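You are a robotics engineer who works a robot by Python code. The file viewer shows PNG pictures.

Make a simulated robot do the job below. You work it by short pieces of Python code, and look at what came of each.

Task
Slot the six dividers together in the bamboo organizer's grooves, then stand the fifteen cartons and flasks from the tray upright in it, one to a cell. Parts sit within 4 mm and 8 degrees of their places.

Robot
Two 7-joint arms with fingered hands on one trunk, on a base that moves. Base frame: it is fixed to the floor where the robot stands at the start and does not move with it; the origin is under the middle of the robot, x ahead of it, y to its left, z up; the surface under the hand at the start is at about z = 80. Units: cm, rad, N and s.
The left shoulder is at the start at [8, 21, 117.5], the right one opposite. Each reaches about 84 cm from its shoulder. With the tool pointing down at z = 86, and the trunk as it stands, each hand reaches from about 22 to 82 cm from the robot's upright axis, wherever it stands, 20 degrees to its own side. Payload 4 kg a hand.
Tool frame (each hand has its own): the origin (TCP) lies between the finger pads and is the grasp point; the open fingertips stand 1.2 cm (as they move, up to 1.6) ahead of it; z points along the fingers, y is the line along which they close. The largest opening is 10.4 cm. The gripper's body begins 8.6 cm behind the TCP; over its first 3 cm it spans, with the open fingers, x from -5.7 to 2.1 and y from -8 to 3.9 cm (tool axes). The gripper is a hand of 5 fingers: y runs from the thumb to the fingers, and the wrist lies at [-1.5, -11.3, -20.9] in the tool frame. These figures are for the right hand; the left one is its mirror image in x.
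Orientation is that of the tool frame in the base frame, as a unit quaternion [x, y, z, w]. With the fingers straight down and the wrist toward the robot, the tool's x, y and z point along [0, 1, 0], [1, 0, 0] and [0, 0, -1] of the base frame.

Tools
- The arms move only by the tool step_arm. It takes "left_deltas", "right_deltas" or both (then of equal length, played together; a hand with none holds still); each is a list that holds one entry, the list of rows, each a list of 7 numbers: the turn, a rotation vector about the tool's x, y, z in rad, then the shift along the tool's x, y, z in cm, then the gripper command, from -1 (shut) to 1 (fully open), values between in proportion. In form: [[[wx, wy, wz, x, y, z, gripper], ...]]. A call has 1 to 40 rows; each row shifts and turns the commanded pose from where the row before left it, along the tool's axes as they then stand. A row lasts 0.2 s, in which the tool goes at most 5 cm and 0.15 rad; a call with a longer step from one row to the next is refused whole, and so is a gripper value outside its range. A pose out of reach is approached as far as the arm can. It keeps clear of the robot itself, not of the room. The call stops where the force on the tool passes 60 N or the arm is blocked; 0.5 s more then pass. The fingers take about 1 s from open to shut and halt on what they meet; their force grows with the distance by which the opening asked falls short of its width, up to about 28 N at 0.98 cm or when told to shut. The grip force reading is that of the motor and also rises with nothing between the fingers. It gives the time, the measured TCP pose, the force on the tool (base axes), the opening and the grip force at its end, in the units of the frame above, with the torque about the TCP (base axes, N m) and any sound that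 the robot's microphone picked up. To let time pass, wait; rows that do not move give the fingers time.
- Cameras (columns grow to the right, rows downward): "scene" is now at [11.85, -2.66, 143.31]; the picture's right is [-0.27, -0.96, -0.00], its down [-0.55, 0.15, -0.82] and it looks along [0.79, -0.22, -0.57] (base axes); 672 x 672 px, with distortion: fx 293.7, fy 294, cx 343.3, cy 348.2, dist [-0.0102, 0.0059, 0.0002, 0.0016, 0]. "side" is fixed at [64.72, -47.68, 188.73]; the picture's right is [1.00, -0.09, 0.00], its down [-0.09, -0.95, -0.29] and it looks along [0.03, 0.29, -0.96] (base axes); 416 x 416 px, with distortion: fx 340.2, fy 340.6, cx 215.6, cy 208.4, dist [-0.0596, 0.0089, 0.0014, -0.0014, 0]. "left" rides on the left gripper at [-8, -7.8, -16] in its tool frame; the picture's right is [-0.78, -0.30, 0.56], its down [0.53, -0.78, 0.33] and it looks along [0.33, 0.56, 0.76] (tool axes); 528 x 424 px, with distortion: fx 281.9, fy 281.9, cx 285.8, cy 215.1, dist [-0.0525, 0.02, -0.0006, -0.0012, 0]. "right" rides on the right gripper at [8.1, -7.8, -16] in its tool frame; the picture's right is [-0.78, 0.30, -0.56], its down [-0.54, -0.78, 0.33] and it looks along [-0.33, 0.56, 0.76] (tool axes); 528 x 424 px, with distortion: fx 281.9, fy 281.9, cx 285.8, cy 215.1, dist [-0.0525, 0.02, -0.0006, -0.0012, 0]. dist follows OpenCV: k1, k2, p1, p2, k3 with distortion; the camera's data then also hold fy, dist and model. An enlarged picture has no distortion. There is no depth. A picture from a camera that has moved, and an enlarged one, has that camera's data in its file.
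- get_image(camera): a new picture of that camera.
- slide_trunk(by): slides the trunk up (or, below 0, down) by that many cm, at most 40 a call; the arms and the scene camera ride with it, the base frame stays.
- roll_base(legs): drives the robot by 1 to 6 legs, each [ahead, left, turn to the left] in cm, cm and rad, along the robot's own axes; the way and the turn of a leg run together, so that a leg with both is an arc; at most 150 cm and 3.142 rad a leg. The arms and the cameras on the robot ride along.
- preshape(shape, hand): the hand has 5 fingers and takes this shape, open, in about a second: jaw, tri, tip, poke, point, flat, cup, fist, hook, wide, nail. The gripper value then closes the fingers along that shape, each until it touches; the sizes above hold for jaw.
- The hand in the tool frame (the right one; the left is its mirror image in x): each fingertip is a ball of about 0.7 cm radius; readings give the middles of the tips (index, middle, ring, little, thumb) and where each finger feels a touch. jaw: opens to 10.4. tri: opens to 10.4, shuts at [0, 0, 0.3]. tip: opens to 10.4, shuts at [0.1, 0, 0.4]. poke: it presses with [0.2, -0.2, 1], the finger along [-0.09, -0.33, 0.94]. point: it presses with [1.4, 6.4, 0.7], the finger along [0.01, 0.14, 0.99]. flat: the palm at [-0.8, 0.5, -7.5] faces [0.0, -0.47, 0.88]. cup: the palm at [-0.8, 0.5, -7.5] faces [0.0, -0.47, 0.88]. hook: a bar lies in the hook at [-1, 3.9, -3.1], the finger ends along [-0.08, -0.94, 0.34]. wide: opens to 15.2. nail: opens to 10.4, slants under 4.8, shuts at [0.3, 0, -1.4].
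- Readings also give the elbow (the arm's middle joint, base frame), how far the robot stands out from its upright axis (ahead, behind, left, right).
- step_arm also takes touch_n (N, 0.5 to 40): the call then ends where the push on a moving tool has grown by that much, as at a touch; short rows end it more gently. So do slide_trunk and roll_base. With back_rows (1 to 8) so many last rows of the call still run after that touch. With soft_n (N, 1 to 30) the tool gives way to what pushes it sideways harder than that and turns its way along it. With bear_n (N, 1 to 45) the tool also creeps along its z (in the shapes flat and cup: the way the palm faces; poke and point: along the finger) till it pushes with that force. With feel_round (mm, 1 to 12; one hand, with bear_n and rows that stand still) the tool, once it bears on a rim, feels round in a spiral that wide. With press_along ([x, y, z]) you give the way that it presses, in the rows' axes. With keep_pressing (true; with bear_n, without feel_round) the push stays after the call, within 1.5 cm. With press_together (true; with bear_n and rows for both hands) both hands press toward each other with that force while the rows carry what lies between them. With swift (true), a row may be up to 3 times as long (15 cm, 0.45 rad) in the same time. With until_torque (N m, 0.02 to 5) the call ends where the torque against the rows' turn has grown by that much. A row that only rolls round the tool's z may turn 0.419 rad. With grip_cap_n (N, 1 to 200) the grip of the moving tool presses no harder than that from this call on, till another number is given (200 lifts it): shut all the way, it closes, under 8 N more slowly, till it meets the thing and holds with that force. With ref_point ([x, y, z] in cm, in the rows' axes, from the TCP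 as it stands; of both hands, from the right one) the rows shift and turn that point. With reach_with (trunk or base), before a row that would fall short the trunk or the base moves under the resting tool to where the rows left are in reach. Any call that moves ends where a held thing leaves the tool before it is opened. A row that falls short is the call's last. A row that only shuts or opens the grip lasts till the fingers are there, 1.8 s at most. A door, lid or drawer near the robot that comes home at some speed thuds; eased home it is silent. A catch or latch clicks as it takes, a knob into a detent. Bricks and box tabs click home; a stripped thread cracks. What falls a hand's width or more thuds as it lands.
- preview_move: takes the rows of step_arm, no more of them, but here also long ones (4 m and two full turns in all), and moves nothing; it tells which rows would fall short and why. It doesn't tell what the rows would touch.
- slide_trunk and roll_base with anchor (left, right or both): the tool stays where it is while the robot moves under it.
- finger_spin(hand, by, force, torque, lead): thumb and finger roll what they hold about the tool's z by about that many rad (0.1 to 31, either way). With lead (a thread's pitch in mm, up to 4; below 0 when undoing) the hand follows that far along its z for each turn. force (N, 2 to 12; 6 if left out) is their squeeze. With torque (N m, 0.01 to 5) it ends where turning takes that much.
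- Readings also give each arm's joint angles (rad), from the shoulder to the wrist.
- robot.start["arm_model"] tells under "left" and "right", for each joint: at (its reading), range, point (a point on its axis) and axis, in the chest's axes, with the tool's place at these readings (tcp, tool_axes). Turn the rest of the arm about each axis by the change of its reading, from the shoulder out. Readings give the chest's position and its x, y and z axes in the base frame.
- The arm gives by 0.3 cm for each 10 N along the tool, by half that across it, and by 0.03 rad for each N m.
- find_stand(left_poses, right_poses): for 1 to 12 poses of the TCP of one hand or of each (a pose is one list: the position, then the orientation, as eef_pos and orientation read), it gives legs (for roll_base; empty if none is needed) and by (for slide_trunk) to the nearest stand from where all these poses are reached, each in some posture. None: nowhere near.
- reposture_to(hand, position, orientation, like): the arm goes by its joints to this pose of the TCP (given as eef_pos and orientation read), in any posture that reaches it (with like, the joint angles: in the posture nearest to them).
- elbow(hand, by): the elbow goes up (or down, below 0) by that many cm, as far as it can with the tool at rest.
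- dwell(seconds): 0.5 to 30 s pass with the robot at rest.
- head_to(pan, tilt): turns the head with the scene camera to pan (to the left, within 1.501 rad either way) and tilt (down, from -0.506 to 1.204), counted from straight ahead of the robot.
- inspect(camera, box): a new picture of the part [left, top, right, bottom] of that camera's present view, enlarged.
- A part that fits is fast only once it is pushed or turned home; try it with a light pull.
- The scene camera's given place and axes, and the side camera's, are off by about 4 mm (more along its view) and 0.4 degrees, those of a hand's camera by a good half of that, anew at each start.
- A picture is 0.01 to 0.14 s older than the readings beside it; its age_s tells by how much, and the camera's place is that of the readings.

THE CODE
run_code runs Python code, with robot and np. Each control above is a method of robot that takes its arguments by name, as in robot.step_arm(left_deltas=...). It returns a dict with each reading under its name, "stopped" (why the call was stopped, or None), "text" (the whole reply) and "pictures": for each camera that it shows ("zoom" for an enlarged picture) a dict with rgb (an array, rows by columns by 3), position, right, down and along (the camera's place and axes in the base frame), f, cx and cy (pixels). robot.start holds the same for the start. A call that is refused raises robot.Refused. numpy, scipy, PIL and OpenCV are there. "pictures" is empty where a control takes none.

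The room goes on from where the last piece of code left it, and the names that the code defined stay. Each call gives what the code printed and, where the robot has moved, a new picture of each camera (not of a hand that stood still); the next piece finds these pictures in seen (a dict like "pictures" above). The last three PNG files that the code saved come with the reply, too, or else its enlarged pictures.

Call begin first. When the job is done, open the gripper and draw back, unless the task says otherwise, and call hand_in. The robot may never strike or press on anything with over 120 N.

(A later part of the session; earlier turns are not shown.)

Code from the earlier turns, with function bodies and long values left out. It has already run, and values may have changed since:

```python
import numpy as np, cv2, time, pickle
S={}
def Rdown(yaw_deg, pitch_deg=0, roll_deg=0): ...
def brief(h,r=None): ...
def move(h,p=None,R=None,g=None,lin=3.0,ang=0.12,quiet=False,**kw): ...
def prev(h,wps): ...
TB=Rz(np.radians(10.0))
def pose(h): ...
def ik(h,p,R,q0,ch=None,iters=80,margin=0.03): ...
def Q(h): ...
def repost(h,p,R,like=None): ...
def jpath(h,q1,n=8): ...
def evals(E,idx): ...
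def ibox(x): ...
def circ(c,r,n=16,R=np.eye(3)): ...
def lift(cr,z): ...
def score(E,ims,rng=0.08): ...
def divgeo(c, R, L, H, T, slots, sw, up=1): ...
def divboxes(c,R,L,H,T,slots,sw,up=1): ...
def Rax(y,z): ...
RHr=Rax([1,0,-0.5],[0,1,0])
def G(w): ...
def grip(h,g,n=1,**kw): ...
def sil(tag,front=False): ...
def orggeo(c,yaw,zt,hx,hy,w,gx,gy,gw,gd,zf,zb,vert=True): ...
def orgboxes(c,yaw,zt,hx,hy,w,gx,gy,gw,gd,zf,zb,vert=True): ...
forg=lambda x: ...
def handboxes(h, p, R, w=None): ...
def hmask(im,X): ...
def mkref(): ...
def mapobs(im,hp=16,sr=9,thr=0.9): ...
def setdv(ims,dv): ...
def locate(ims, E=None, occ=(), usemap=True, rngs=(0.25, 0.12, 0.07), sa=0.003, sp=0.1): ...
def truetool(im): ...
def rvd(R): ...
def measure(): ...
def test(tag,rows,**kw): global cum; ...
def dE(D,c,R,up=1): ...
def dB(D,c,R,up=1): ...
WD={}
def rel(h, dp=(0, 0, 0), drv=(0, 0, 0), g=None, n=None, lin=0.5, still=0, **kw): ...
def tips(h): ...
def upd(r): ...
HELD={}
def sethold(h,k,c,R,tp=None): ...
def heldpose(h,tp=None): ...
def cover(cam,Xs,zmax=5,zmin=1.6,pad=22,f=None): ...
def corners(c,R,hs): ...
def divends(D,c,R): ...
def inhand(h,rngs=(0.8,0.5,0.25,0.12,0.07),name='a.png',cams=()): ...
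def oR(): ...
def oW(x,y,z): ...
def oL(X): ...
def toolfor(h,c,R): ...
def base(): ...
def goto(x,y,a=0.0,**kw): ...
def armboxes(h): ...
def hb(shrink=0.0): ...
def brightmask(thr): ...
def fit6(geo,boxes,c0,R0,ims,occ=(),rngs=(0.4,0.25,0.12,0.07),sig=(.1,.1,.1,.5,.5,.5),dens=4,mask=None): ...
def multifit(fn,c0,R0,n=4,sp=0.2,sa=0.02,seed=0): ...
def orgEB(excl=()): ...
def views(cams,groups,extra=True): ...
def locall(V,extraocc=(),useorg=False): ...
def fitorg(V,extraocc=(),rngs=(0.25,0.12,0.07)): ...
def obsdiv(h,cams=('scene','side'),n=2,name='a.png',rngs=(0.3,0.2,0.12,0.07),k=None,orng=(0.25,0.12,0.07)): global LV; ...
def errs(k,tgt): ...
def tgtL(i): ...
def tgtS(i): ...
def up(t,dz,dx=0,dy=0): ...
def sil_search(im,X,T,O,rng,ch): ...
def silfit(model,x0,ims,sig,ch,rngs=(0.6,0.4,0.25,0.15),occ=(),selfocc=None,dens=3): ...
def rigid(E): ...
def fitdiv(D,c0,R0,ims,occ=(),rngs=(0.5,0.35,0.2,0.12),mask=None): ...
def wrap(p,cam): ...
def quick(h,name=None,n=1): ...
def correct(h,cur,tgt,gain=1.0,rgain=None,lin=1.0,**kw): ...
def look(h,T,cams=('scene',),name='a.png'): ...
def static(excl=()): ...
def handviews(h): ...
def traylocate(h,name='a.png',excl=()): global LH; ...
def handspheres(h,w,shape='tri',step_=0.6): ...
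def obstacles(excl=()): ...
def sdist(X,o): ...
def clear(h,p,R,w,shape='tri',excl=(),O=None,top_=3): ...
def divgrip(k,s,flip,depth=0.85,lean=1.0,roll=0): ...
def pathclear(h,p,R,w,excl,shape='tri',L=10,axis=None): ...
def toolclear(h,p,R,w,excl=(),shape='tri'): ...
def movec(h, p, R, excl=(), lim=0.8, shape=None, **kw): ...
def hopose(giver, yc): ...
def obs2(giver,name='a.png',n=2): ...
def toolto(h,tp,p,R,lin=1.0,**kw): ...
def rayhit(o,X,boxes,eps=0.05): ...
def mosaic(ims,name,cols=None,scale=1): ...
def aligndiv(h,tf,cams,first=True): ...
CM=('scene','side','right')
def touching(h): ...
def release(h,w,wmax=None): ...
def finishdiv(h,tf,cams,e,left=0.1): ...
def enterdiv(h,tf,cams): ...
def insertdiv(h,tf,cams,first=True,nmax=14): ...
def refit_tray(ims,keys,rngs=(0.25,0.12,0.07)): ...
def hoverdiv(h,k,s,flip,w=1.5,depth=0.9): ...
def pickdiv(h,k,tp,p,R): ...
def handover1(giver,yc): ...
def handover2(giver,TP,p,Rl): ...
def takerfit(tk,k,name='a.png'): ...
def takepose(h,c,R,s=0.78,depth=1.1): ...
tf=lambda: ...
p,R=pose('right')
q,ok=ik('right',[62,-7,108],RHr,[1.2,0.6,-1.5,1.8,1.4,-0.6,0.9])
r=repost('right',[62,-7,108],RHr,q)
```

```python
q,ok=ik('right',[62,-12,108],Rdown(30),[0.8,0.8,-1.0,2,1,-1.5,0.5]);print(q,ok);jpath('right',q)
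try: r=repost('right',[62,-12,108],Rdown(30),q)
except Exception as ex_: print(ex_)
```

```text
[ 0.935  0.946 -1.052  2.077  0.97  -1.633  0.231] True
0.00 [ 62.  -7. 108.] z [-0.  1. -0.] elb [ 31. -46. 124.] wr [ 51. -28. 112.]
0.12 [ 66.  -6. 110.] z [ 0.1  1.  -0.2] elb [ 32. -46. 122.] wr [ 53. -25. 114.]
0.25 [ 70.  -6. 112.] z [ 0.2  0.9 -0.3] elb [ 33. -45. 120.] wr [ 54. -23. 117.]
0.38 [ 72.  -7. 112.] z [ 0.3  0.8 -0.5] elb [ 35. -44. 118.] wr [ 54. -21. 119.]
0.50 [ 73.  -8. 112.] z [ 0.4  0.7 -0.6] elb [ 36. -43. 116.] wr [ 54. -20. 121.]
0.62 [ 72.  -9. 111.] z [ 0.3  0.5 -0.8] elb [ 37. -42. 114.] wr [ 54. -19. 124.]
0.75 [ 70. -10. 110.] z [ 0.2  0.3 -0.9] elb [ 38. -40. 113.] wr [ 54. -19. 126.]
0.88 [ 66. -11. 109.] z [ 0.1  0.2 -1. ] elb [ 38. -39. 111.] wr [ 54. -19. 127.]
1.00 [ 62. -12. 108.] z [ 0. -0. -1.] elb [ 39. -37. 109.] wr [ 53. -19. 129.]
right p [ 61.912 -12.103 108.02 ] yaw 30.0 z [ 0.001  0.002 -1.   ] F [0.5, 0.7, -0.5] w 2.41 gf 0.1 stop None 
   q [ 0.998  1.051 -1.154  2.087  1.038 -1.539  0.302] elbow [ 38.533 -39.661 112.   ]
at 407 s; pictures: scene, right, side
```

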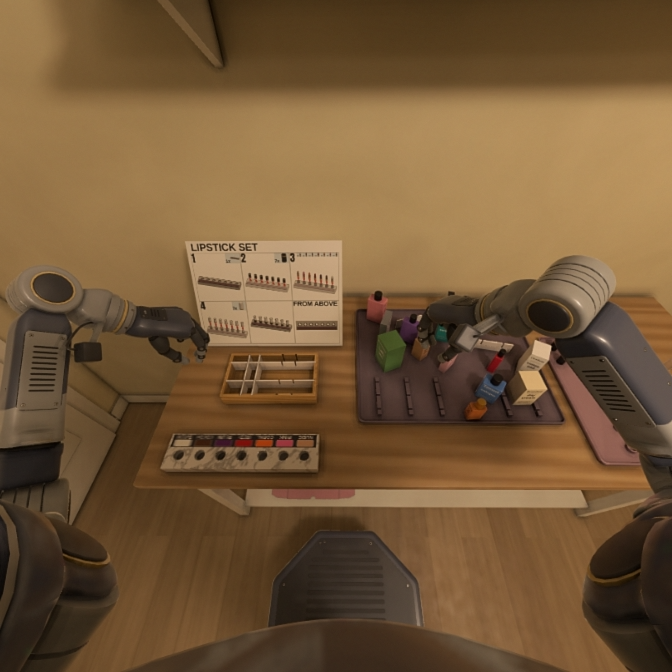

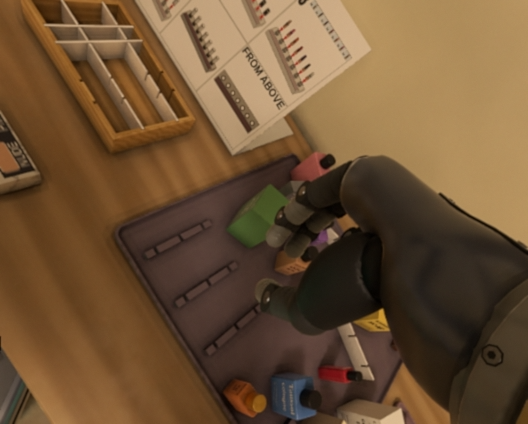

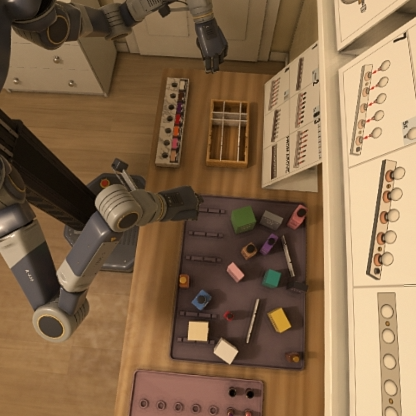

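```python
def lowelbow(h,by=-12):
    r=upd(robot.elbow(hand=h,by=by));print(h,Q(h),TB@np.array(S[h+'_elbow']))
movec('right',[62,-16,102],Rdown(5),quiet=True);lowelbow('right')
O=[o_ for o_ in obstacles(('S4',)) if o_[0]!='table']
for s in(-5.2,-4.5,-3.6,4.4,5.1):
    p,R=divgrip('S4',s,1);print(s,min(clear('right',p+[0,0,d],R,1.5,O=O)[0] for d in(0,1.5,3,5,7)))
goto(20,-10)
HV=hoverdiv('right','S4',5.1,1)
```

```text
right [ 0.623  0.379 -0.632  2.149  0.246 -1.785  0.103] [ 32.95  -23.434  99.08 ]
-5.2 (-0.5, 'yellow', 'middle')
-4.5 (-1.02, 'yellow', 'middle')
-3.6 (-0.78, 'yellow', 'middle')
4.4 (1.26, 'white', 'little')
5.1 (1.04, 'white', 'little')
base [ 19.732 -10.32    0.003] None
clear (1.04, 'white', 'little')
every row is in reach
right fingertips at the last pose, as now bent (
right w 1.53 gf 0.0 [[0.87, 1.38, 0.36], [-0.96, 1.36, 0.42], [-2.48, -0.71, -5.54], [-3.7, -0.8, -6.21], [0.03, -1.45, 0.35]] []
 true tool [ 82.662 -42.366  86.103] yaw -11.46 z [ 0.002  0.001 -1.   ] dv [-0.086 -0.055  0.035] {'nmap': 0, 'nedge': 944, 'med': 0.0181, 'sd': array([0.007, 0.007, 0.015])}
to go [-0.129 -0.19  -2.523] [-0.042  0.12  -0.201]
at 417 s; pictures: scene, right, left, side, a.png
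```

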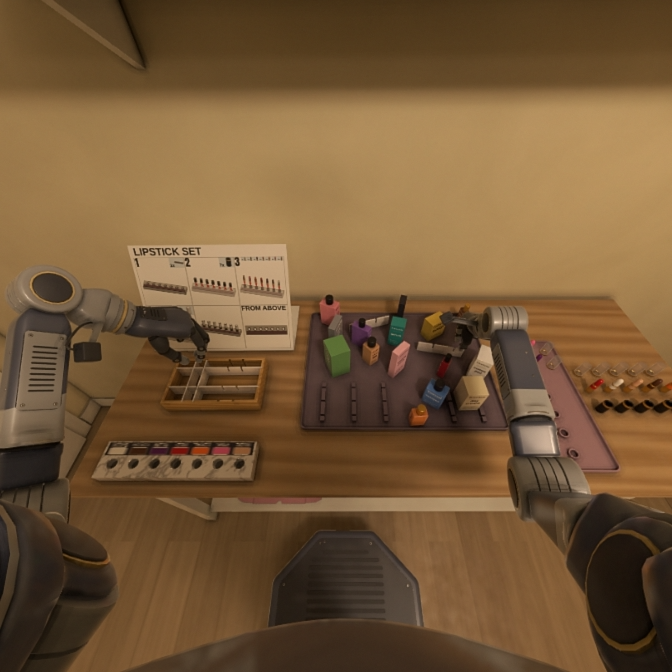

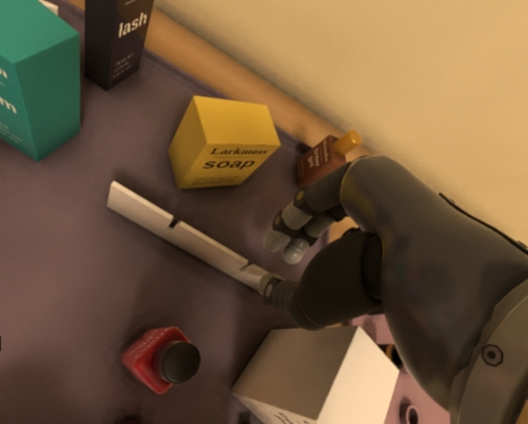

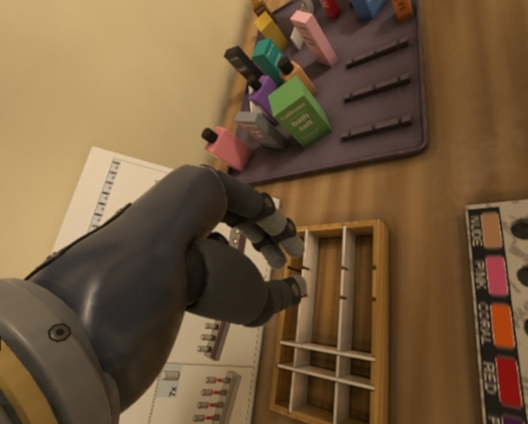

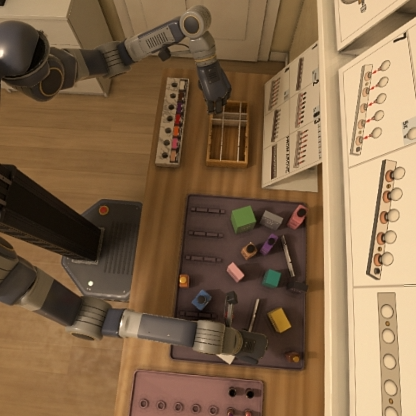

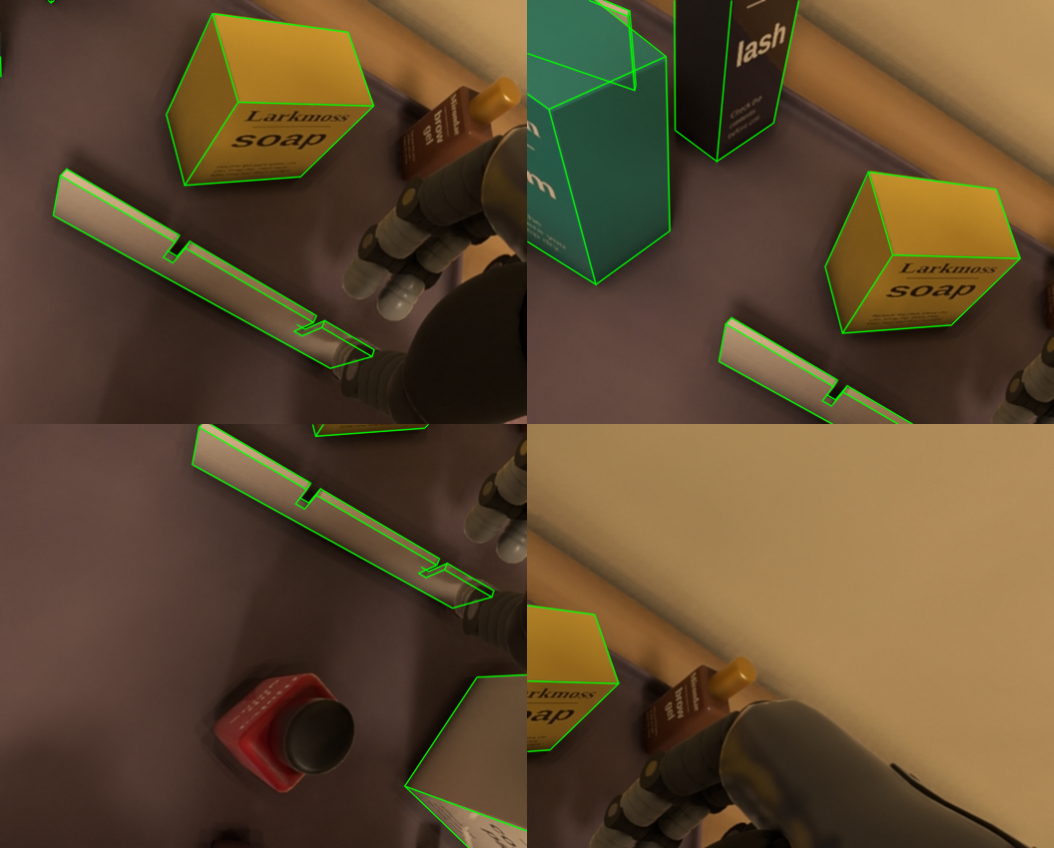

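```python
pickdiv('right','S4',*HV)
t=S['right_touch'];assert t[0] is not None and t[1] is not None and t[4] is not None and HELD['right'][1][2]<1.6
rel('right',[0,0,11],lin=2.5)
movec('right',[64,-26,101],Rdown(10),lin=2.5,quiet=True);print(Q('right'))
goto(18,4)
HH=handover1('right',2.0)
HH=takerfit('left','S4','b.png')
```

```text
right p [ 82.486 -42.573  83.71 ] yaw -12.2 z [ 0.003 -0.    -1.   ] F [0.5, -0.5, 0.1] w 1.53 gf 0.0 stop None 
right w 0.0 gf 28.2 [[0.89, 0.52, 0.32], [-0.83, 0.38, 0.47], [-2.53, -0.75, -5.91], [-3.61, -0.82, -6.48], [0.09, -0.68, 0.16]] [('right_touch', [[0.85, 0.11, 0.31], [-0.84, 0.07, 0.4], None, None, [0.05, -0.26, 0.36]])]
right w 0.0 gf 27.8 [[0.8, 0.42, 0.38], [-0.83, 0.38, 0.47], [-2.44, -0.58, -6.44], [-3.66, -0.72, -7.04], [0.06, -0.69, 0.32]] [('right_touch', [[0.82, 0.04, 0.43], [-0.78, -0.07, 0.25], None, None, [0.0, -0.26, 0.29]])]
 in hand c [5.009 0.026 1.42 ] yaw -2.17 tilt -1.76 lean 5.27 261 262 gf 27.8
[ 0.515  0.349 -0.67   2.128  0.199 -1.737  0.122]
base [18.067  3.846 -0.003] None
 in hand c [ 5.051 -0.034  1.392] yaw -1.51 tilt -1.06 lean 4.71 482 585
right w 0.0 gf 27.5 [[0.77, 0.37, 0.37], [-0.83, 0.38, 0.47], [-2.49, -0.3, -6.58], [-3.67, -0.43, -6.97], [0.12, -0.63, 0.3]] [('right_touch', [[0.89, -0.08, 0.34], [-0.84, -0.14, 0.3], None, None, [-0.02, -0.26, 0.32]])]
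 in hand c [ 5.065 -0.012  1.407] yaw -1.64 tilt -1.04 lean 5.91 305 459
to go [-0.086 -0.241  2.655] [0.929 0.521 1.167]
left w 2.17 gf 0.0 [[-0.89, 1.58, 0.4], [0.82, 1.73, 0.37], [2.47, -0.66, -5.58], [3.55, -0.92, -6.09], [0.07, -1.76, 0.11]] []
taker to go [-0.123 -0.107  2.67 ] [0.906 0.504 1.044] 92 141
at 437 s; pictures: scene, right, left, side, a.png, b.png
```

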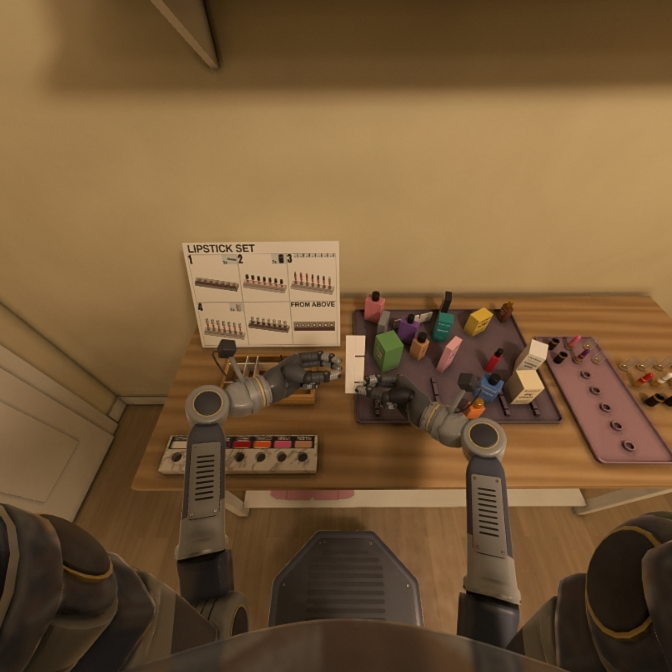

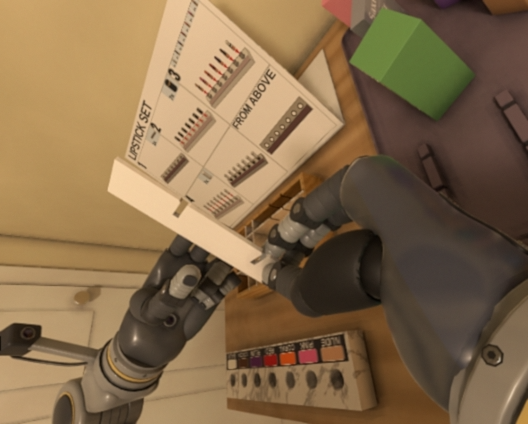

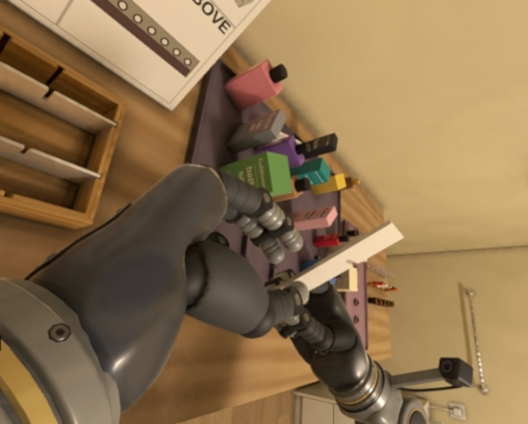

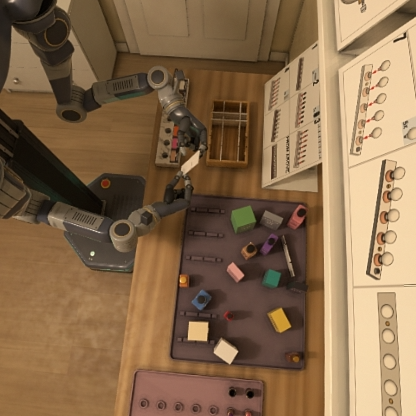

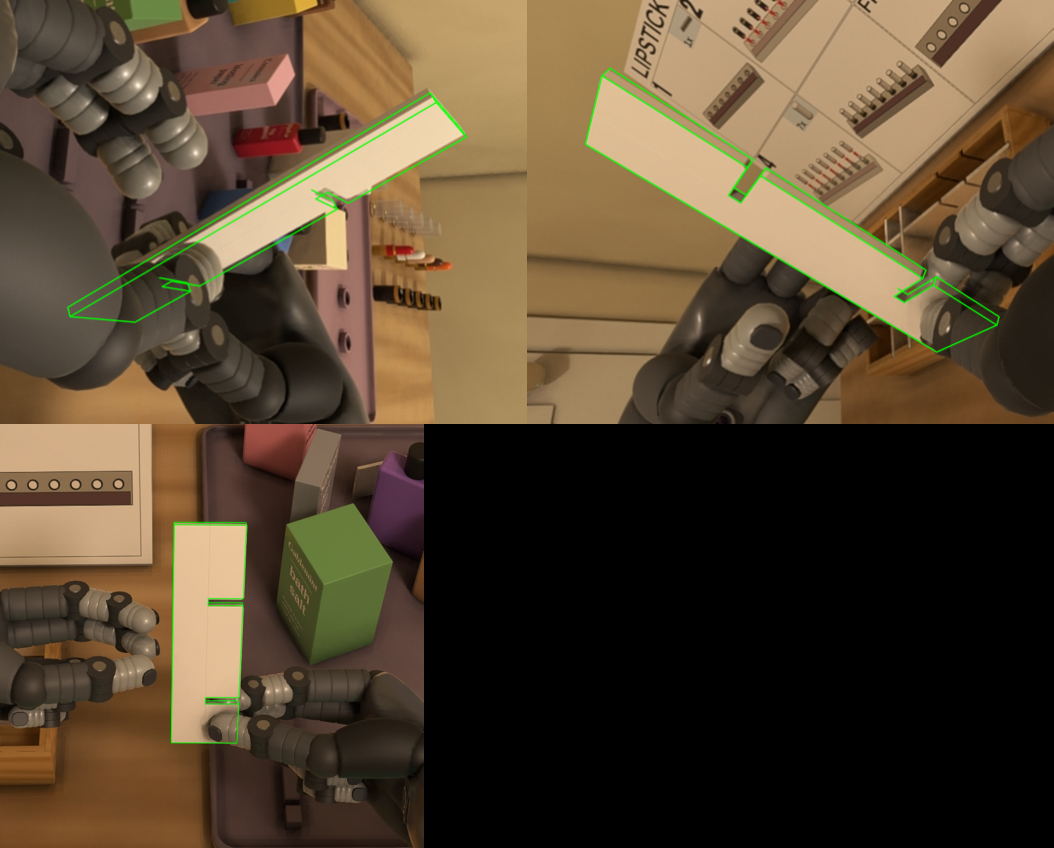

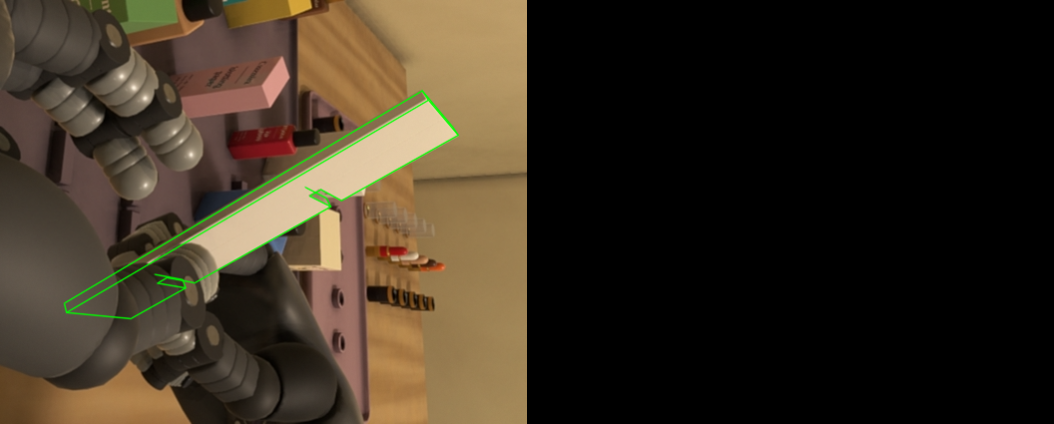

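```python
handover2('right',*HH)
tf=lambda:tgtS(3)
movec('right',[58,-12,101],Rdown(35),quiet=True);print(Q('right'))
p,R=toolfor('left',*up(tf(),6.5))
movec('left',p+[-4,4,8],R,lin=2.5,ang=0.1,quiet=True)
quick('left');tips('left')
p,R=toolfor('left',*up(tf(),5.6))
movec('left',p,R,lin=2,quiet=True)
e=insertdiv('left',tf,CM)
print(clear('left',*pose('left'),0.3,excl=('S4',)))
```

```text
left p [ 61.552   3.187 102.27 ] yaw 0.5 z [ 0.003 -1.    -0.014] F [0.4, 0.4, 0.5] w 2.17 gf 0.0 stop None 
left w 0.01 gf 28.0 [[-1.04, 0.4, 0.29], [0.8, 0.55, 0.4], [2.54, -0.7, -6.19], [3.63, -0.76, -6.63], [-0.07, -0.74, 0.22]] [('left_touch', [[-0.93, -0.02, 0.29], [0.71, 0.1, 0.32], None, None, [-0.01, -0.29, 0.2]])]
left p [ 61.617   3.107 102.28 ] yaw 0.7 z [ 0.006 -1.    -0.013] F [1.1, -0.7, 0.8] w 0.01 gf 28.0 stop None 
 in hand c [ 5.043 -0.149  1.415] yaw -0.15 tilt -1.26 lean 4.13 382 500
[-0.714 -0.171  0.954]
right w 2.14 gf 0.1 [[0.91, 1.73, 0.48], [-0.84, 1.87, 0.41], [-2.49, -0.71, -5.5], [-3.5, -0.86, -6.16], [-0.03, -1.83, 0.3]] [('right_touch', [None, None, None, None, [-0.12, -1.21, 0.33]])]
right w 2.79 gf 0.0 [[0.89, 1.9, 0.39], [-0.82, 1.97, 0.41], [-2.49, -0.71, -5.5], [-3.5, -0.86, -6.16], [0.08, -2.23, 0.27]] []
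left w 0.01 gf 27.9 [[-0.62, 0.64, 0.48], [0.88, 0.32, 0.25], [2.48, -0.4, -6.52], [3.69, -0.36, -7.0], [0.06, -0.75, 0.19]] [('left_touch', [[-0.57, 0.24, 0.25], [0.86, -0.05, 0.29], None, None, [0.07, -0.24, 0.29]])]
 in hand c [-0.61  -0.114  1.11 ] yaw -9.62 tilt -2.56 lean -3.09 146 152 gf 27.9
[ 0.569  0.272 -0.508  2.189  0.525 -1.824 -0.361]
 in hand c [-0.403 -0.307  0.915] yaw 3.01 tilt -2.71 lean -10.59 183 206 gf 27.9
left w 0.01 gf 27.9 [[-0.94, 0.49, 0.26], [0.98, 0.39, 0.37], [2.48, -0.4, -6.52], [3.69, -0.36, -7.0], [0.27, -0.73, 0.25]] [('left_touch', [[-0.95, 0.02, 0.31], [0.98, 0.12, 0.27], None, None, [0.29, -0.32, 0.32]])]
  ( left on organizer edges) {'nmap': 1, 'nedge': 310, 'med': 0.0331, 'sd': array([0.012, 0.02 , 0.019])}
 in hand [-0.627 -0.082  0.659] slip [-0.224  0.225 -0.256] [-3.32 -6.31 -4.08] fit 128 308 0.049
 bottom ends, organizer axes: +end [-0.425  0.089  5.03 ] -end [-0.304 -0.548  6.67 ] rot [-3.49  7.25  3.07]
  ( left on organizer edges) {'nmap': 1, 'nedge': 529, 'med': 0.0095, 'sd': array([0.007, 0.015, 0.019])}
 in hand [-0.729  0.135  0.735] slip [-0.102  0.217  0.076] [ 2.88 -2.53 -0.85] fit 129 266 0.041
 bottom ends, organizer axes: +end [-0.161 -0.051  3.995] -end [-0.149 -0.188  4.532] rot [3.04 2.41 0.55]
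  ( left on organizer edges) {'nmap': 1, 'nedge': 546, 'med': 0.0079, 'sd': array([0.007, 0.016, 0.02 ])}
organizer at [71.937 24.356  0.752] moved [-0.04  -0.007 -0.154] 1070 1540
 in hand [-0.918 -0.137  1.058] slip [-0.19  -0.272  0.323] [-12.64  11.05  -6.91] fit 569 674 0.014
 bottom ends, organizer axes: +end [0.108 0.896 4.939] -end [ 0.392 -1.059  3.129] rot [-14.    -9.21   7.74]
Traceback (most recent call last):
  File "code91", line 10, in <module>
    e=insertdiv('left',tf,CM)
RuntimeError: large turn
at 458 s; pictures: scene, right, left, side, a.png
```

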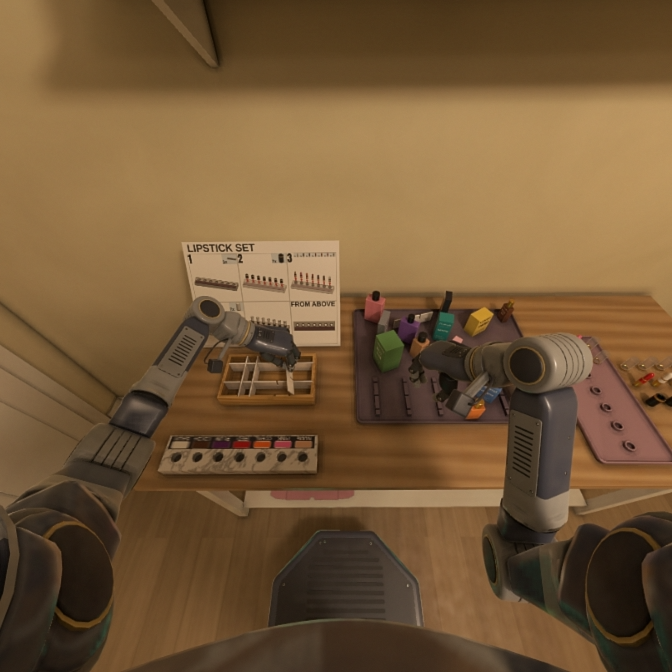

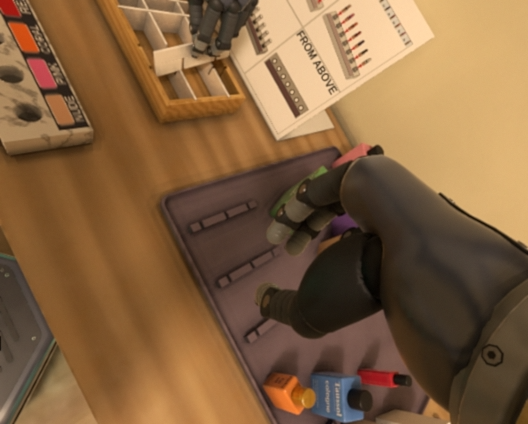

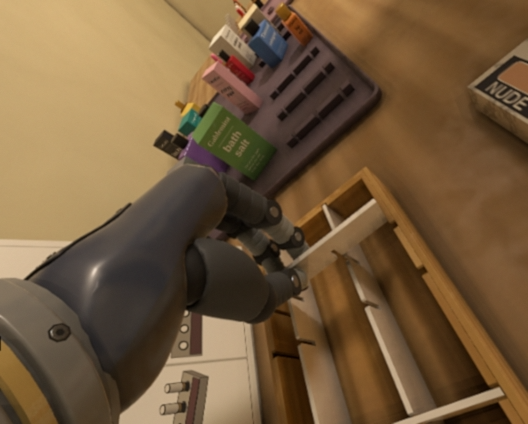

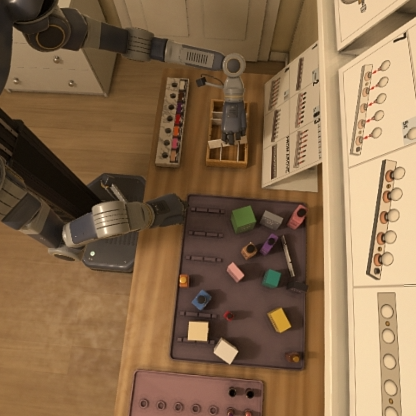

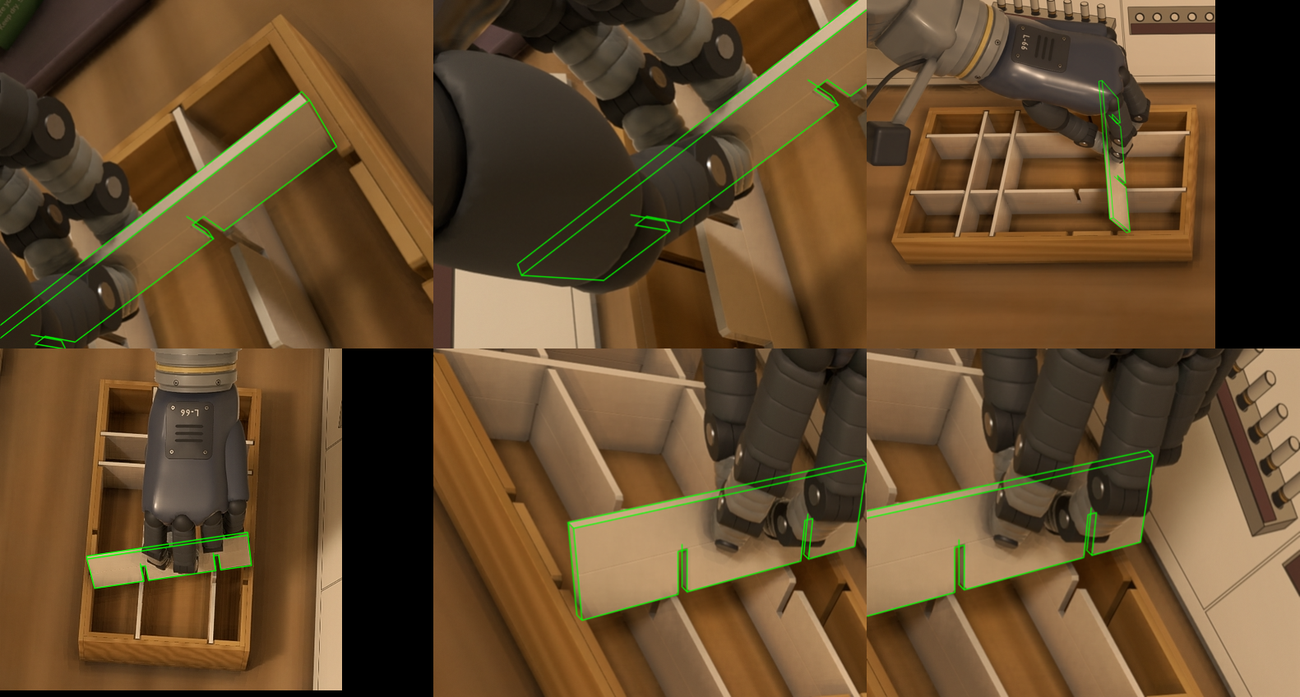

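```python
s=open('lib16.py').read()
i=s.index('def obsdiv');j=s.index('def errs')
f_=s[i:j].replace("""    c,R,inf=multifit(lambda c,R:fitdiv(D,c,R,ims,occ=hb(0.5)+orgEB((k,))[1],rngs=rngs,mask=brightmask(75)),c,R,n)
""","""    fn=lambda c,R:fitdiv(D,c,R,ims,occ=hb(0.5)+orgEB((k,))[1],rngs=rngs,mask=brightmask(75))
    c0,R0_=c,R;c,R,inf=multifit(fn,c,R,n)
    for rep in range(10):
        if inf['inl']>0.7*inf['n']: break
        rs=np.random.RandomState(rep);ax_=R0_[:,2]*[8,-8,4,-4,0][rep%5]+rs.randn(3)*3
        c2,R2,i2=fitdiv(D,c0+rs.randn(3)*0.1,Rot.from_rotvec(np.radians(ax_)).as_matrix()@R0_,ims,occ=hb(0.5)+orgEB((k,))[1],rngs=(0.8,0.5,0.35,0.2,0.12),mask=brightmask(75))
        if i2['inl']>inf['inl']: c,R,inf=c2,R2,i2
    if inf['inl']<0.62*inf['n']:
        mosaic([draw(i,dE(D,c,R)) for i in ims],'a.png');raise RuntimeError('poor fit %d/%d'%(inf['inl'],inf['n']))
""")
open('lib33.py','w').write(f_);exec(f_)
rel('left',[0,0,2.0],n=2,touch_n=4);brief('left')
e,rv=look('left',tf(),CM)
correct('left',WD['S4'][1:],up(tf(),5.3),1,1)
e,rv=look('left',tf(),CM)
```

```text
left p [72.487 18.508 89.54 ] yaw -91.2 z [ 0.107 -0.181 -0.978] F [0.3, -0.9, -0.3] w 0.01 gf 28.2 stop None 
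  ( left on organizer edges) {'nmap': 2, 'nedge': 551, 'med': 0.013, 'sd': array([0.006, 0.016, 0.011])}
organizer at [71.934 24.354  0.71 ] moved [-0.004 -0.001 -0.042] 1316 1577
 in hand [-0.693  0.032  1.088] slip [0.226 0.17  0.03 ] [ 3.96  0.3  -7.8 ] fit 656 700 0.011
 bottom ends, organizer axes: +end [0.037 1.575 6.914] -end [ 0.673 -2.     5.16 ] rot [-9.97 -9.36 15.47]
  ( left on organizer edges) {'nmap': 6, 'nedge': 654, 'med': 0.0123, 'sd': array([0.007, 0.015, 0.012])}
 in hand [-0.673 -0.083  1.027] slip [ 0.019 -0.116 -0.061] [ 0.96 -2.72  7.94] fit 598 694 0.01
 bottom ends, organizer axes: +end [-0.041 -0.759  5.067] -end [0.096 1.037 5.608] rot [ 0.88  2.36 -8.05]
at 460 s; pictures: scene, left, side, a.png
```

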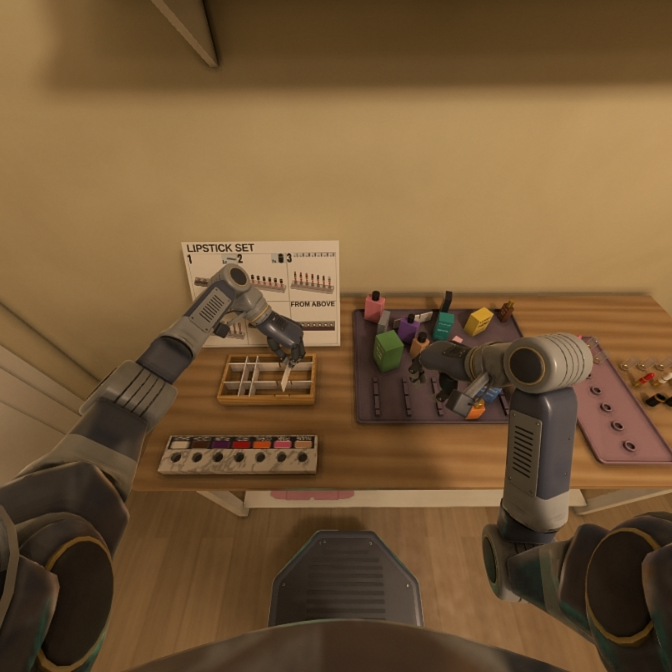

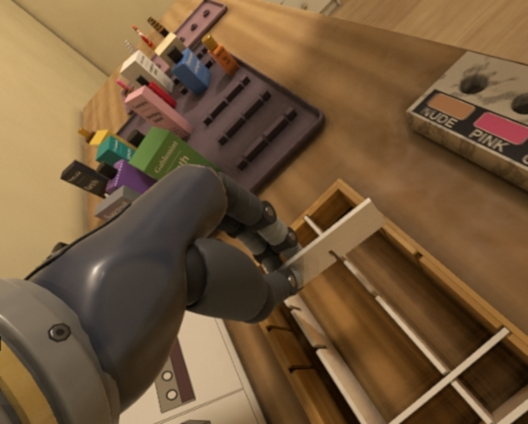

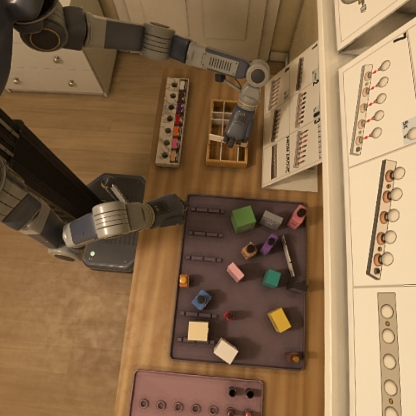

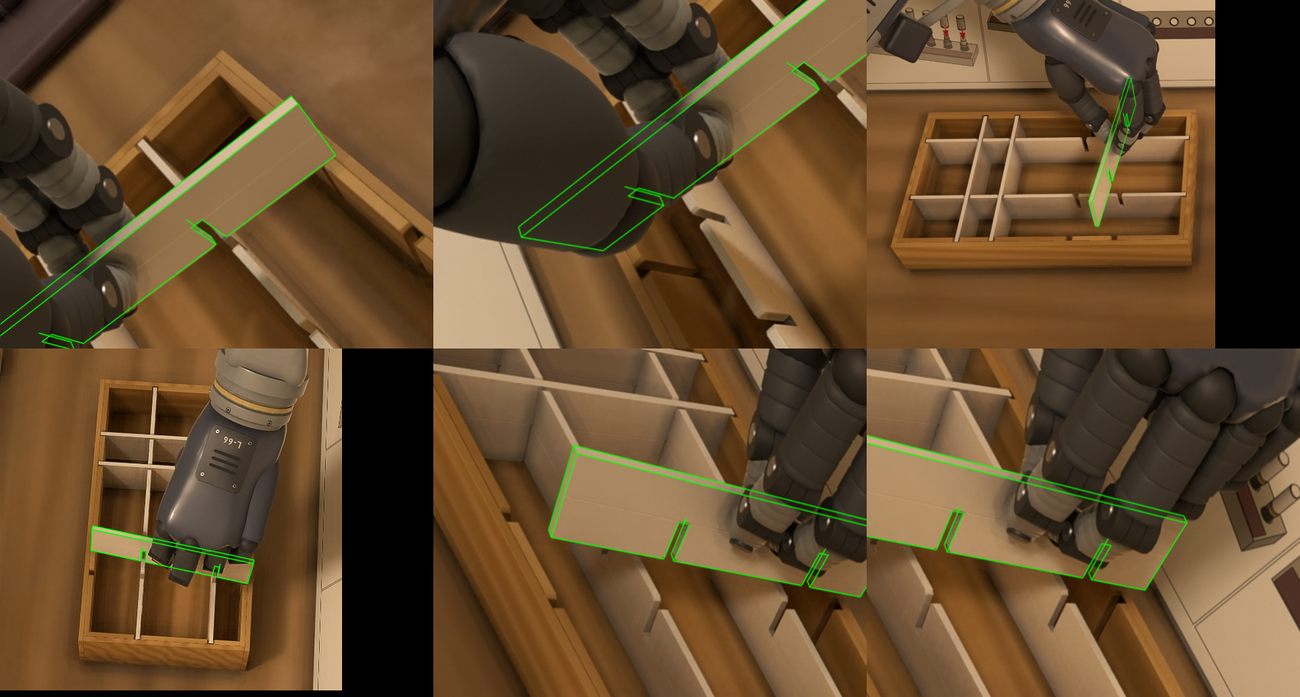

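```python
e=insertdiv('left',tf,CM,first=False)
print(clear('left',*pose('left'),0.3,excl=('S4',)))
```

```text
bottom ends, organizer axes: +end [-0.034 -0.757  5.067] -end [0.103 1.034 5.608] rot [ 0.89  2.36 -8.03]
  ( left on organizer edges) {'nmap': 4, 'nedge': 582, 'med': 0.0092, 'sd': array([0.006, 0.014, 0.012])}
 in hand [-0.687 -0.098  1.058] slip [-0.014 -0.014  0.031] [-0.02 -0.59  1.41] fit 594 684 0.012
 bottom ends, organizer axes: +end [-0.038 -0.144  4.355] -end [-0.033  0.189  4.394] rot [-0.2   0.18 -1.48]
  ( left on organizer edges) {'nmap': 4, 'nedge': 565, 'med': 0.0077, 'sd': array([0.005, 0.014, 0.013])}
 in hand [-0.679 -0.101  1.058] slip [ 0.008 -0.004 -0.   ] [ 0.02 -0.    0.02] fit 559 668 0.011
 bottom ends, organizer axes: +end [0.001 0.088 3.871] -end [0.001 0.081 3.926] rot [0.35 0.25 0.03]
left p [72.661 18.214 86.59 ] yaw -96.2 z [-0.029 -0.041 -0.999] F [-0.4, 0.8, 0.1] w 0.01 gf 28.3 stop None 
  ( left on organizer edges) {'nmap': 4, 'nedge': 564, 'med': 0.0074, 'sd': array([0.005, 0.013, 0.013])}
 in hand [-0.689 -0.106  1.047] slip [-0.01  -0.004 -0.011] [ 0.06  0.12 -0.02] fit 491 600 0.011
 bottom ends, organizer axes: +end [-0.044  0.009  3.153] -end [-0.044  0.001  3.095] rot [-0.15 -0.26  0.04]
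left p [72.647 18.12  85.8  ] yaw -96.2 z [-0.029 -0.041 -0.999] F [0.2, 0.2, -0.7] w 0.01 gf 28.0 stop None 
left p [72.68  18.106 84.72 ] yaw -96.2 z [-0.029 -0.041 -0.999] F [0.6, 0.0, -0.4] w 0.01 gf 27.8 stop None 
  ( left on organizer edges) {'nmap': 4, 'nedge': 494, 'med': 0.0078, 'sd': array([0.004, 0.015, 0.019])}
 in hand [-0.685 -0.111  1.045] slip [ 0.004 -0.005 -0.003] [ 0.08 -0.25  0.06] fit 420 444 0.009
 bottom ends, organizer axes: +end [-0.049  0.022  1.232] -end [-0.049  0.044  1.225] rot [ 0.01 -0.03 -0.1 ]
[(0.87, 'L2', 'index'), (1.5, 'L1', 'middle'), (2.03, 'wall', 'middle')]
at 464 s; pictures: scene, left, side, a.png
```

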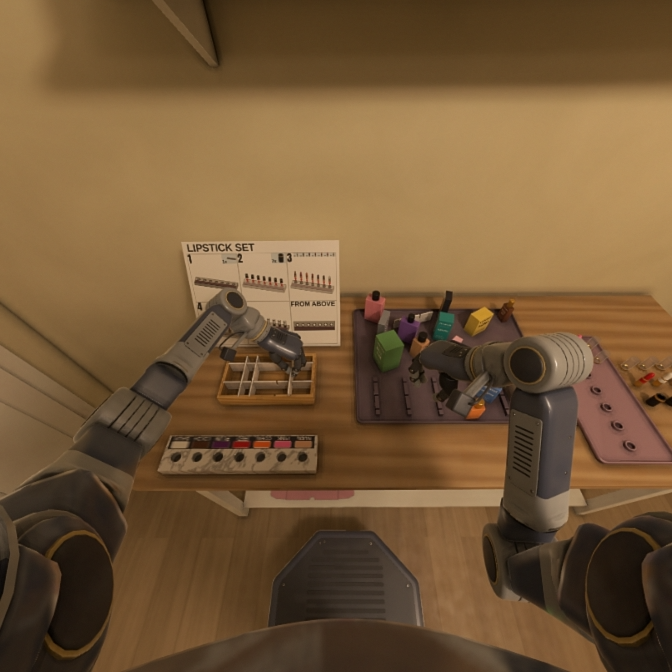

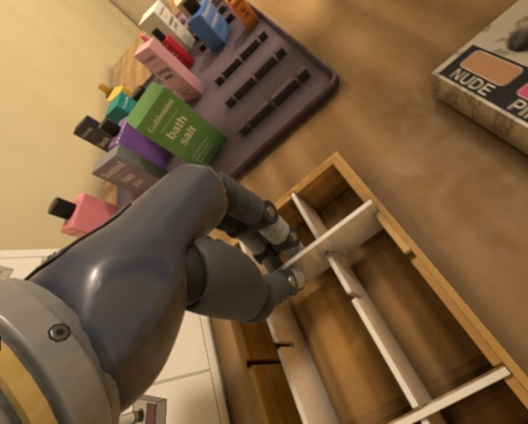

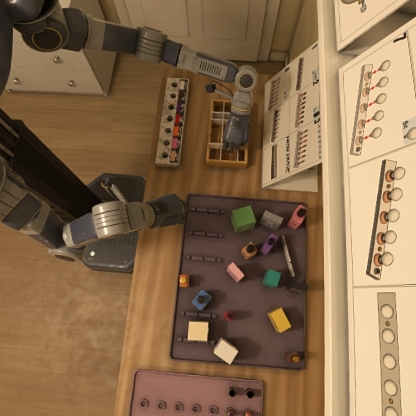

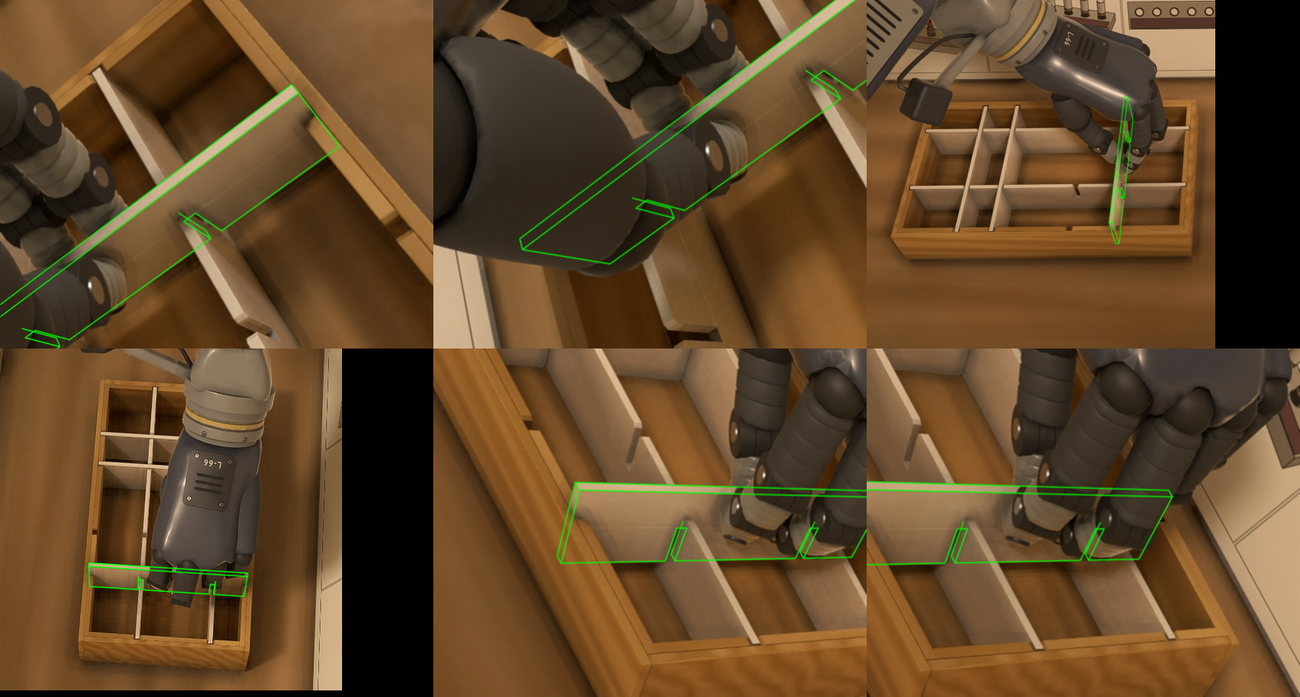

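```python
finishdiv('left',tf,CM,e)
```

```text
left p [72.687 18.066 83.64 ] yaw -96.2 z [-0.029 -0.041 -0.999] F [0.4, 0.0, -0.9] w 0.01 gf 27.9 stop None 
left w 0.95 gf 0.1 [[-0.84, 1.09, 0.4], [0.92, 1.21, 0.36], [2.53, -0.67, -5.65], [3.61, -0.78, -6.18], [-0.01, -1.29, 0.3]] []
left p [72.675 18.135 87.18 ] yaw -96.2 z [-0.029 -0.039 -0.999] F [-0.3, 0.7, 0.3] w 0.94 gf 0.0 stop None 
  ( left on organizer edges) {'nmap': 4, 'nedge': 545, 'med': 0.007, 'sd': array([0.005, 0.014, 0.013])}
 bottom ends, organizer axes: +end [-0.018  0.015  0.029] -end [-0.018  0.041  0.06 ] rot [ 0.05  0.14 -0.12]
at 467 s; pictures: scene, left, side, a.png
```

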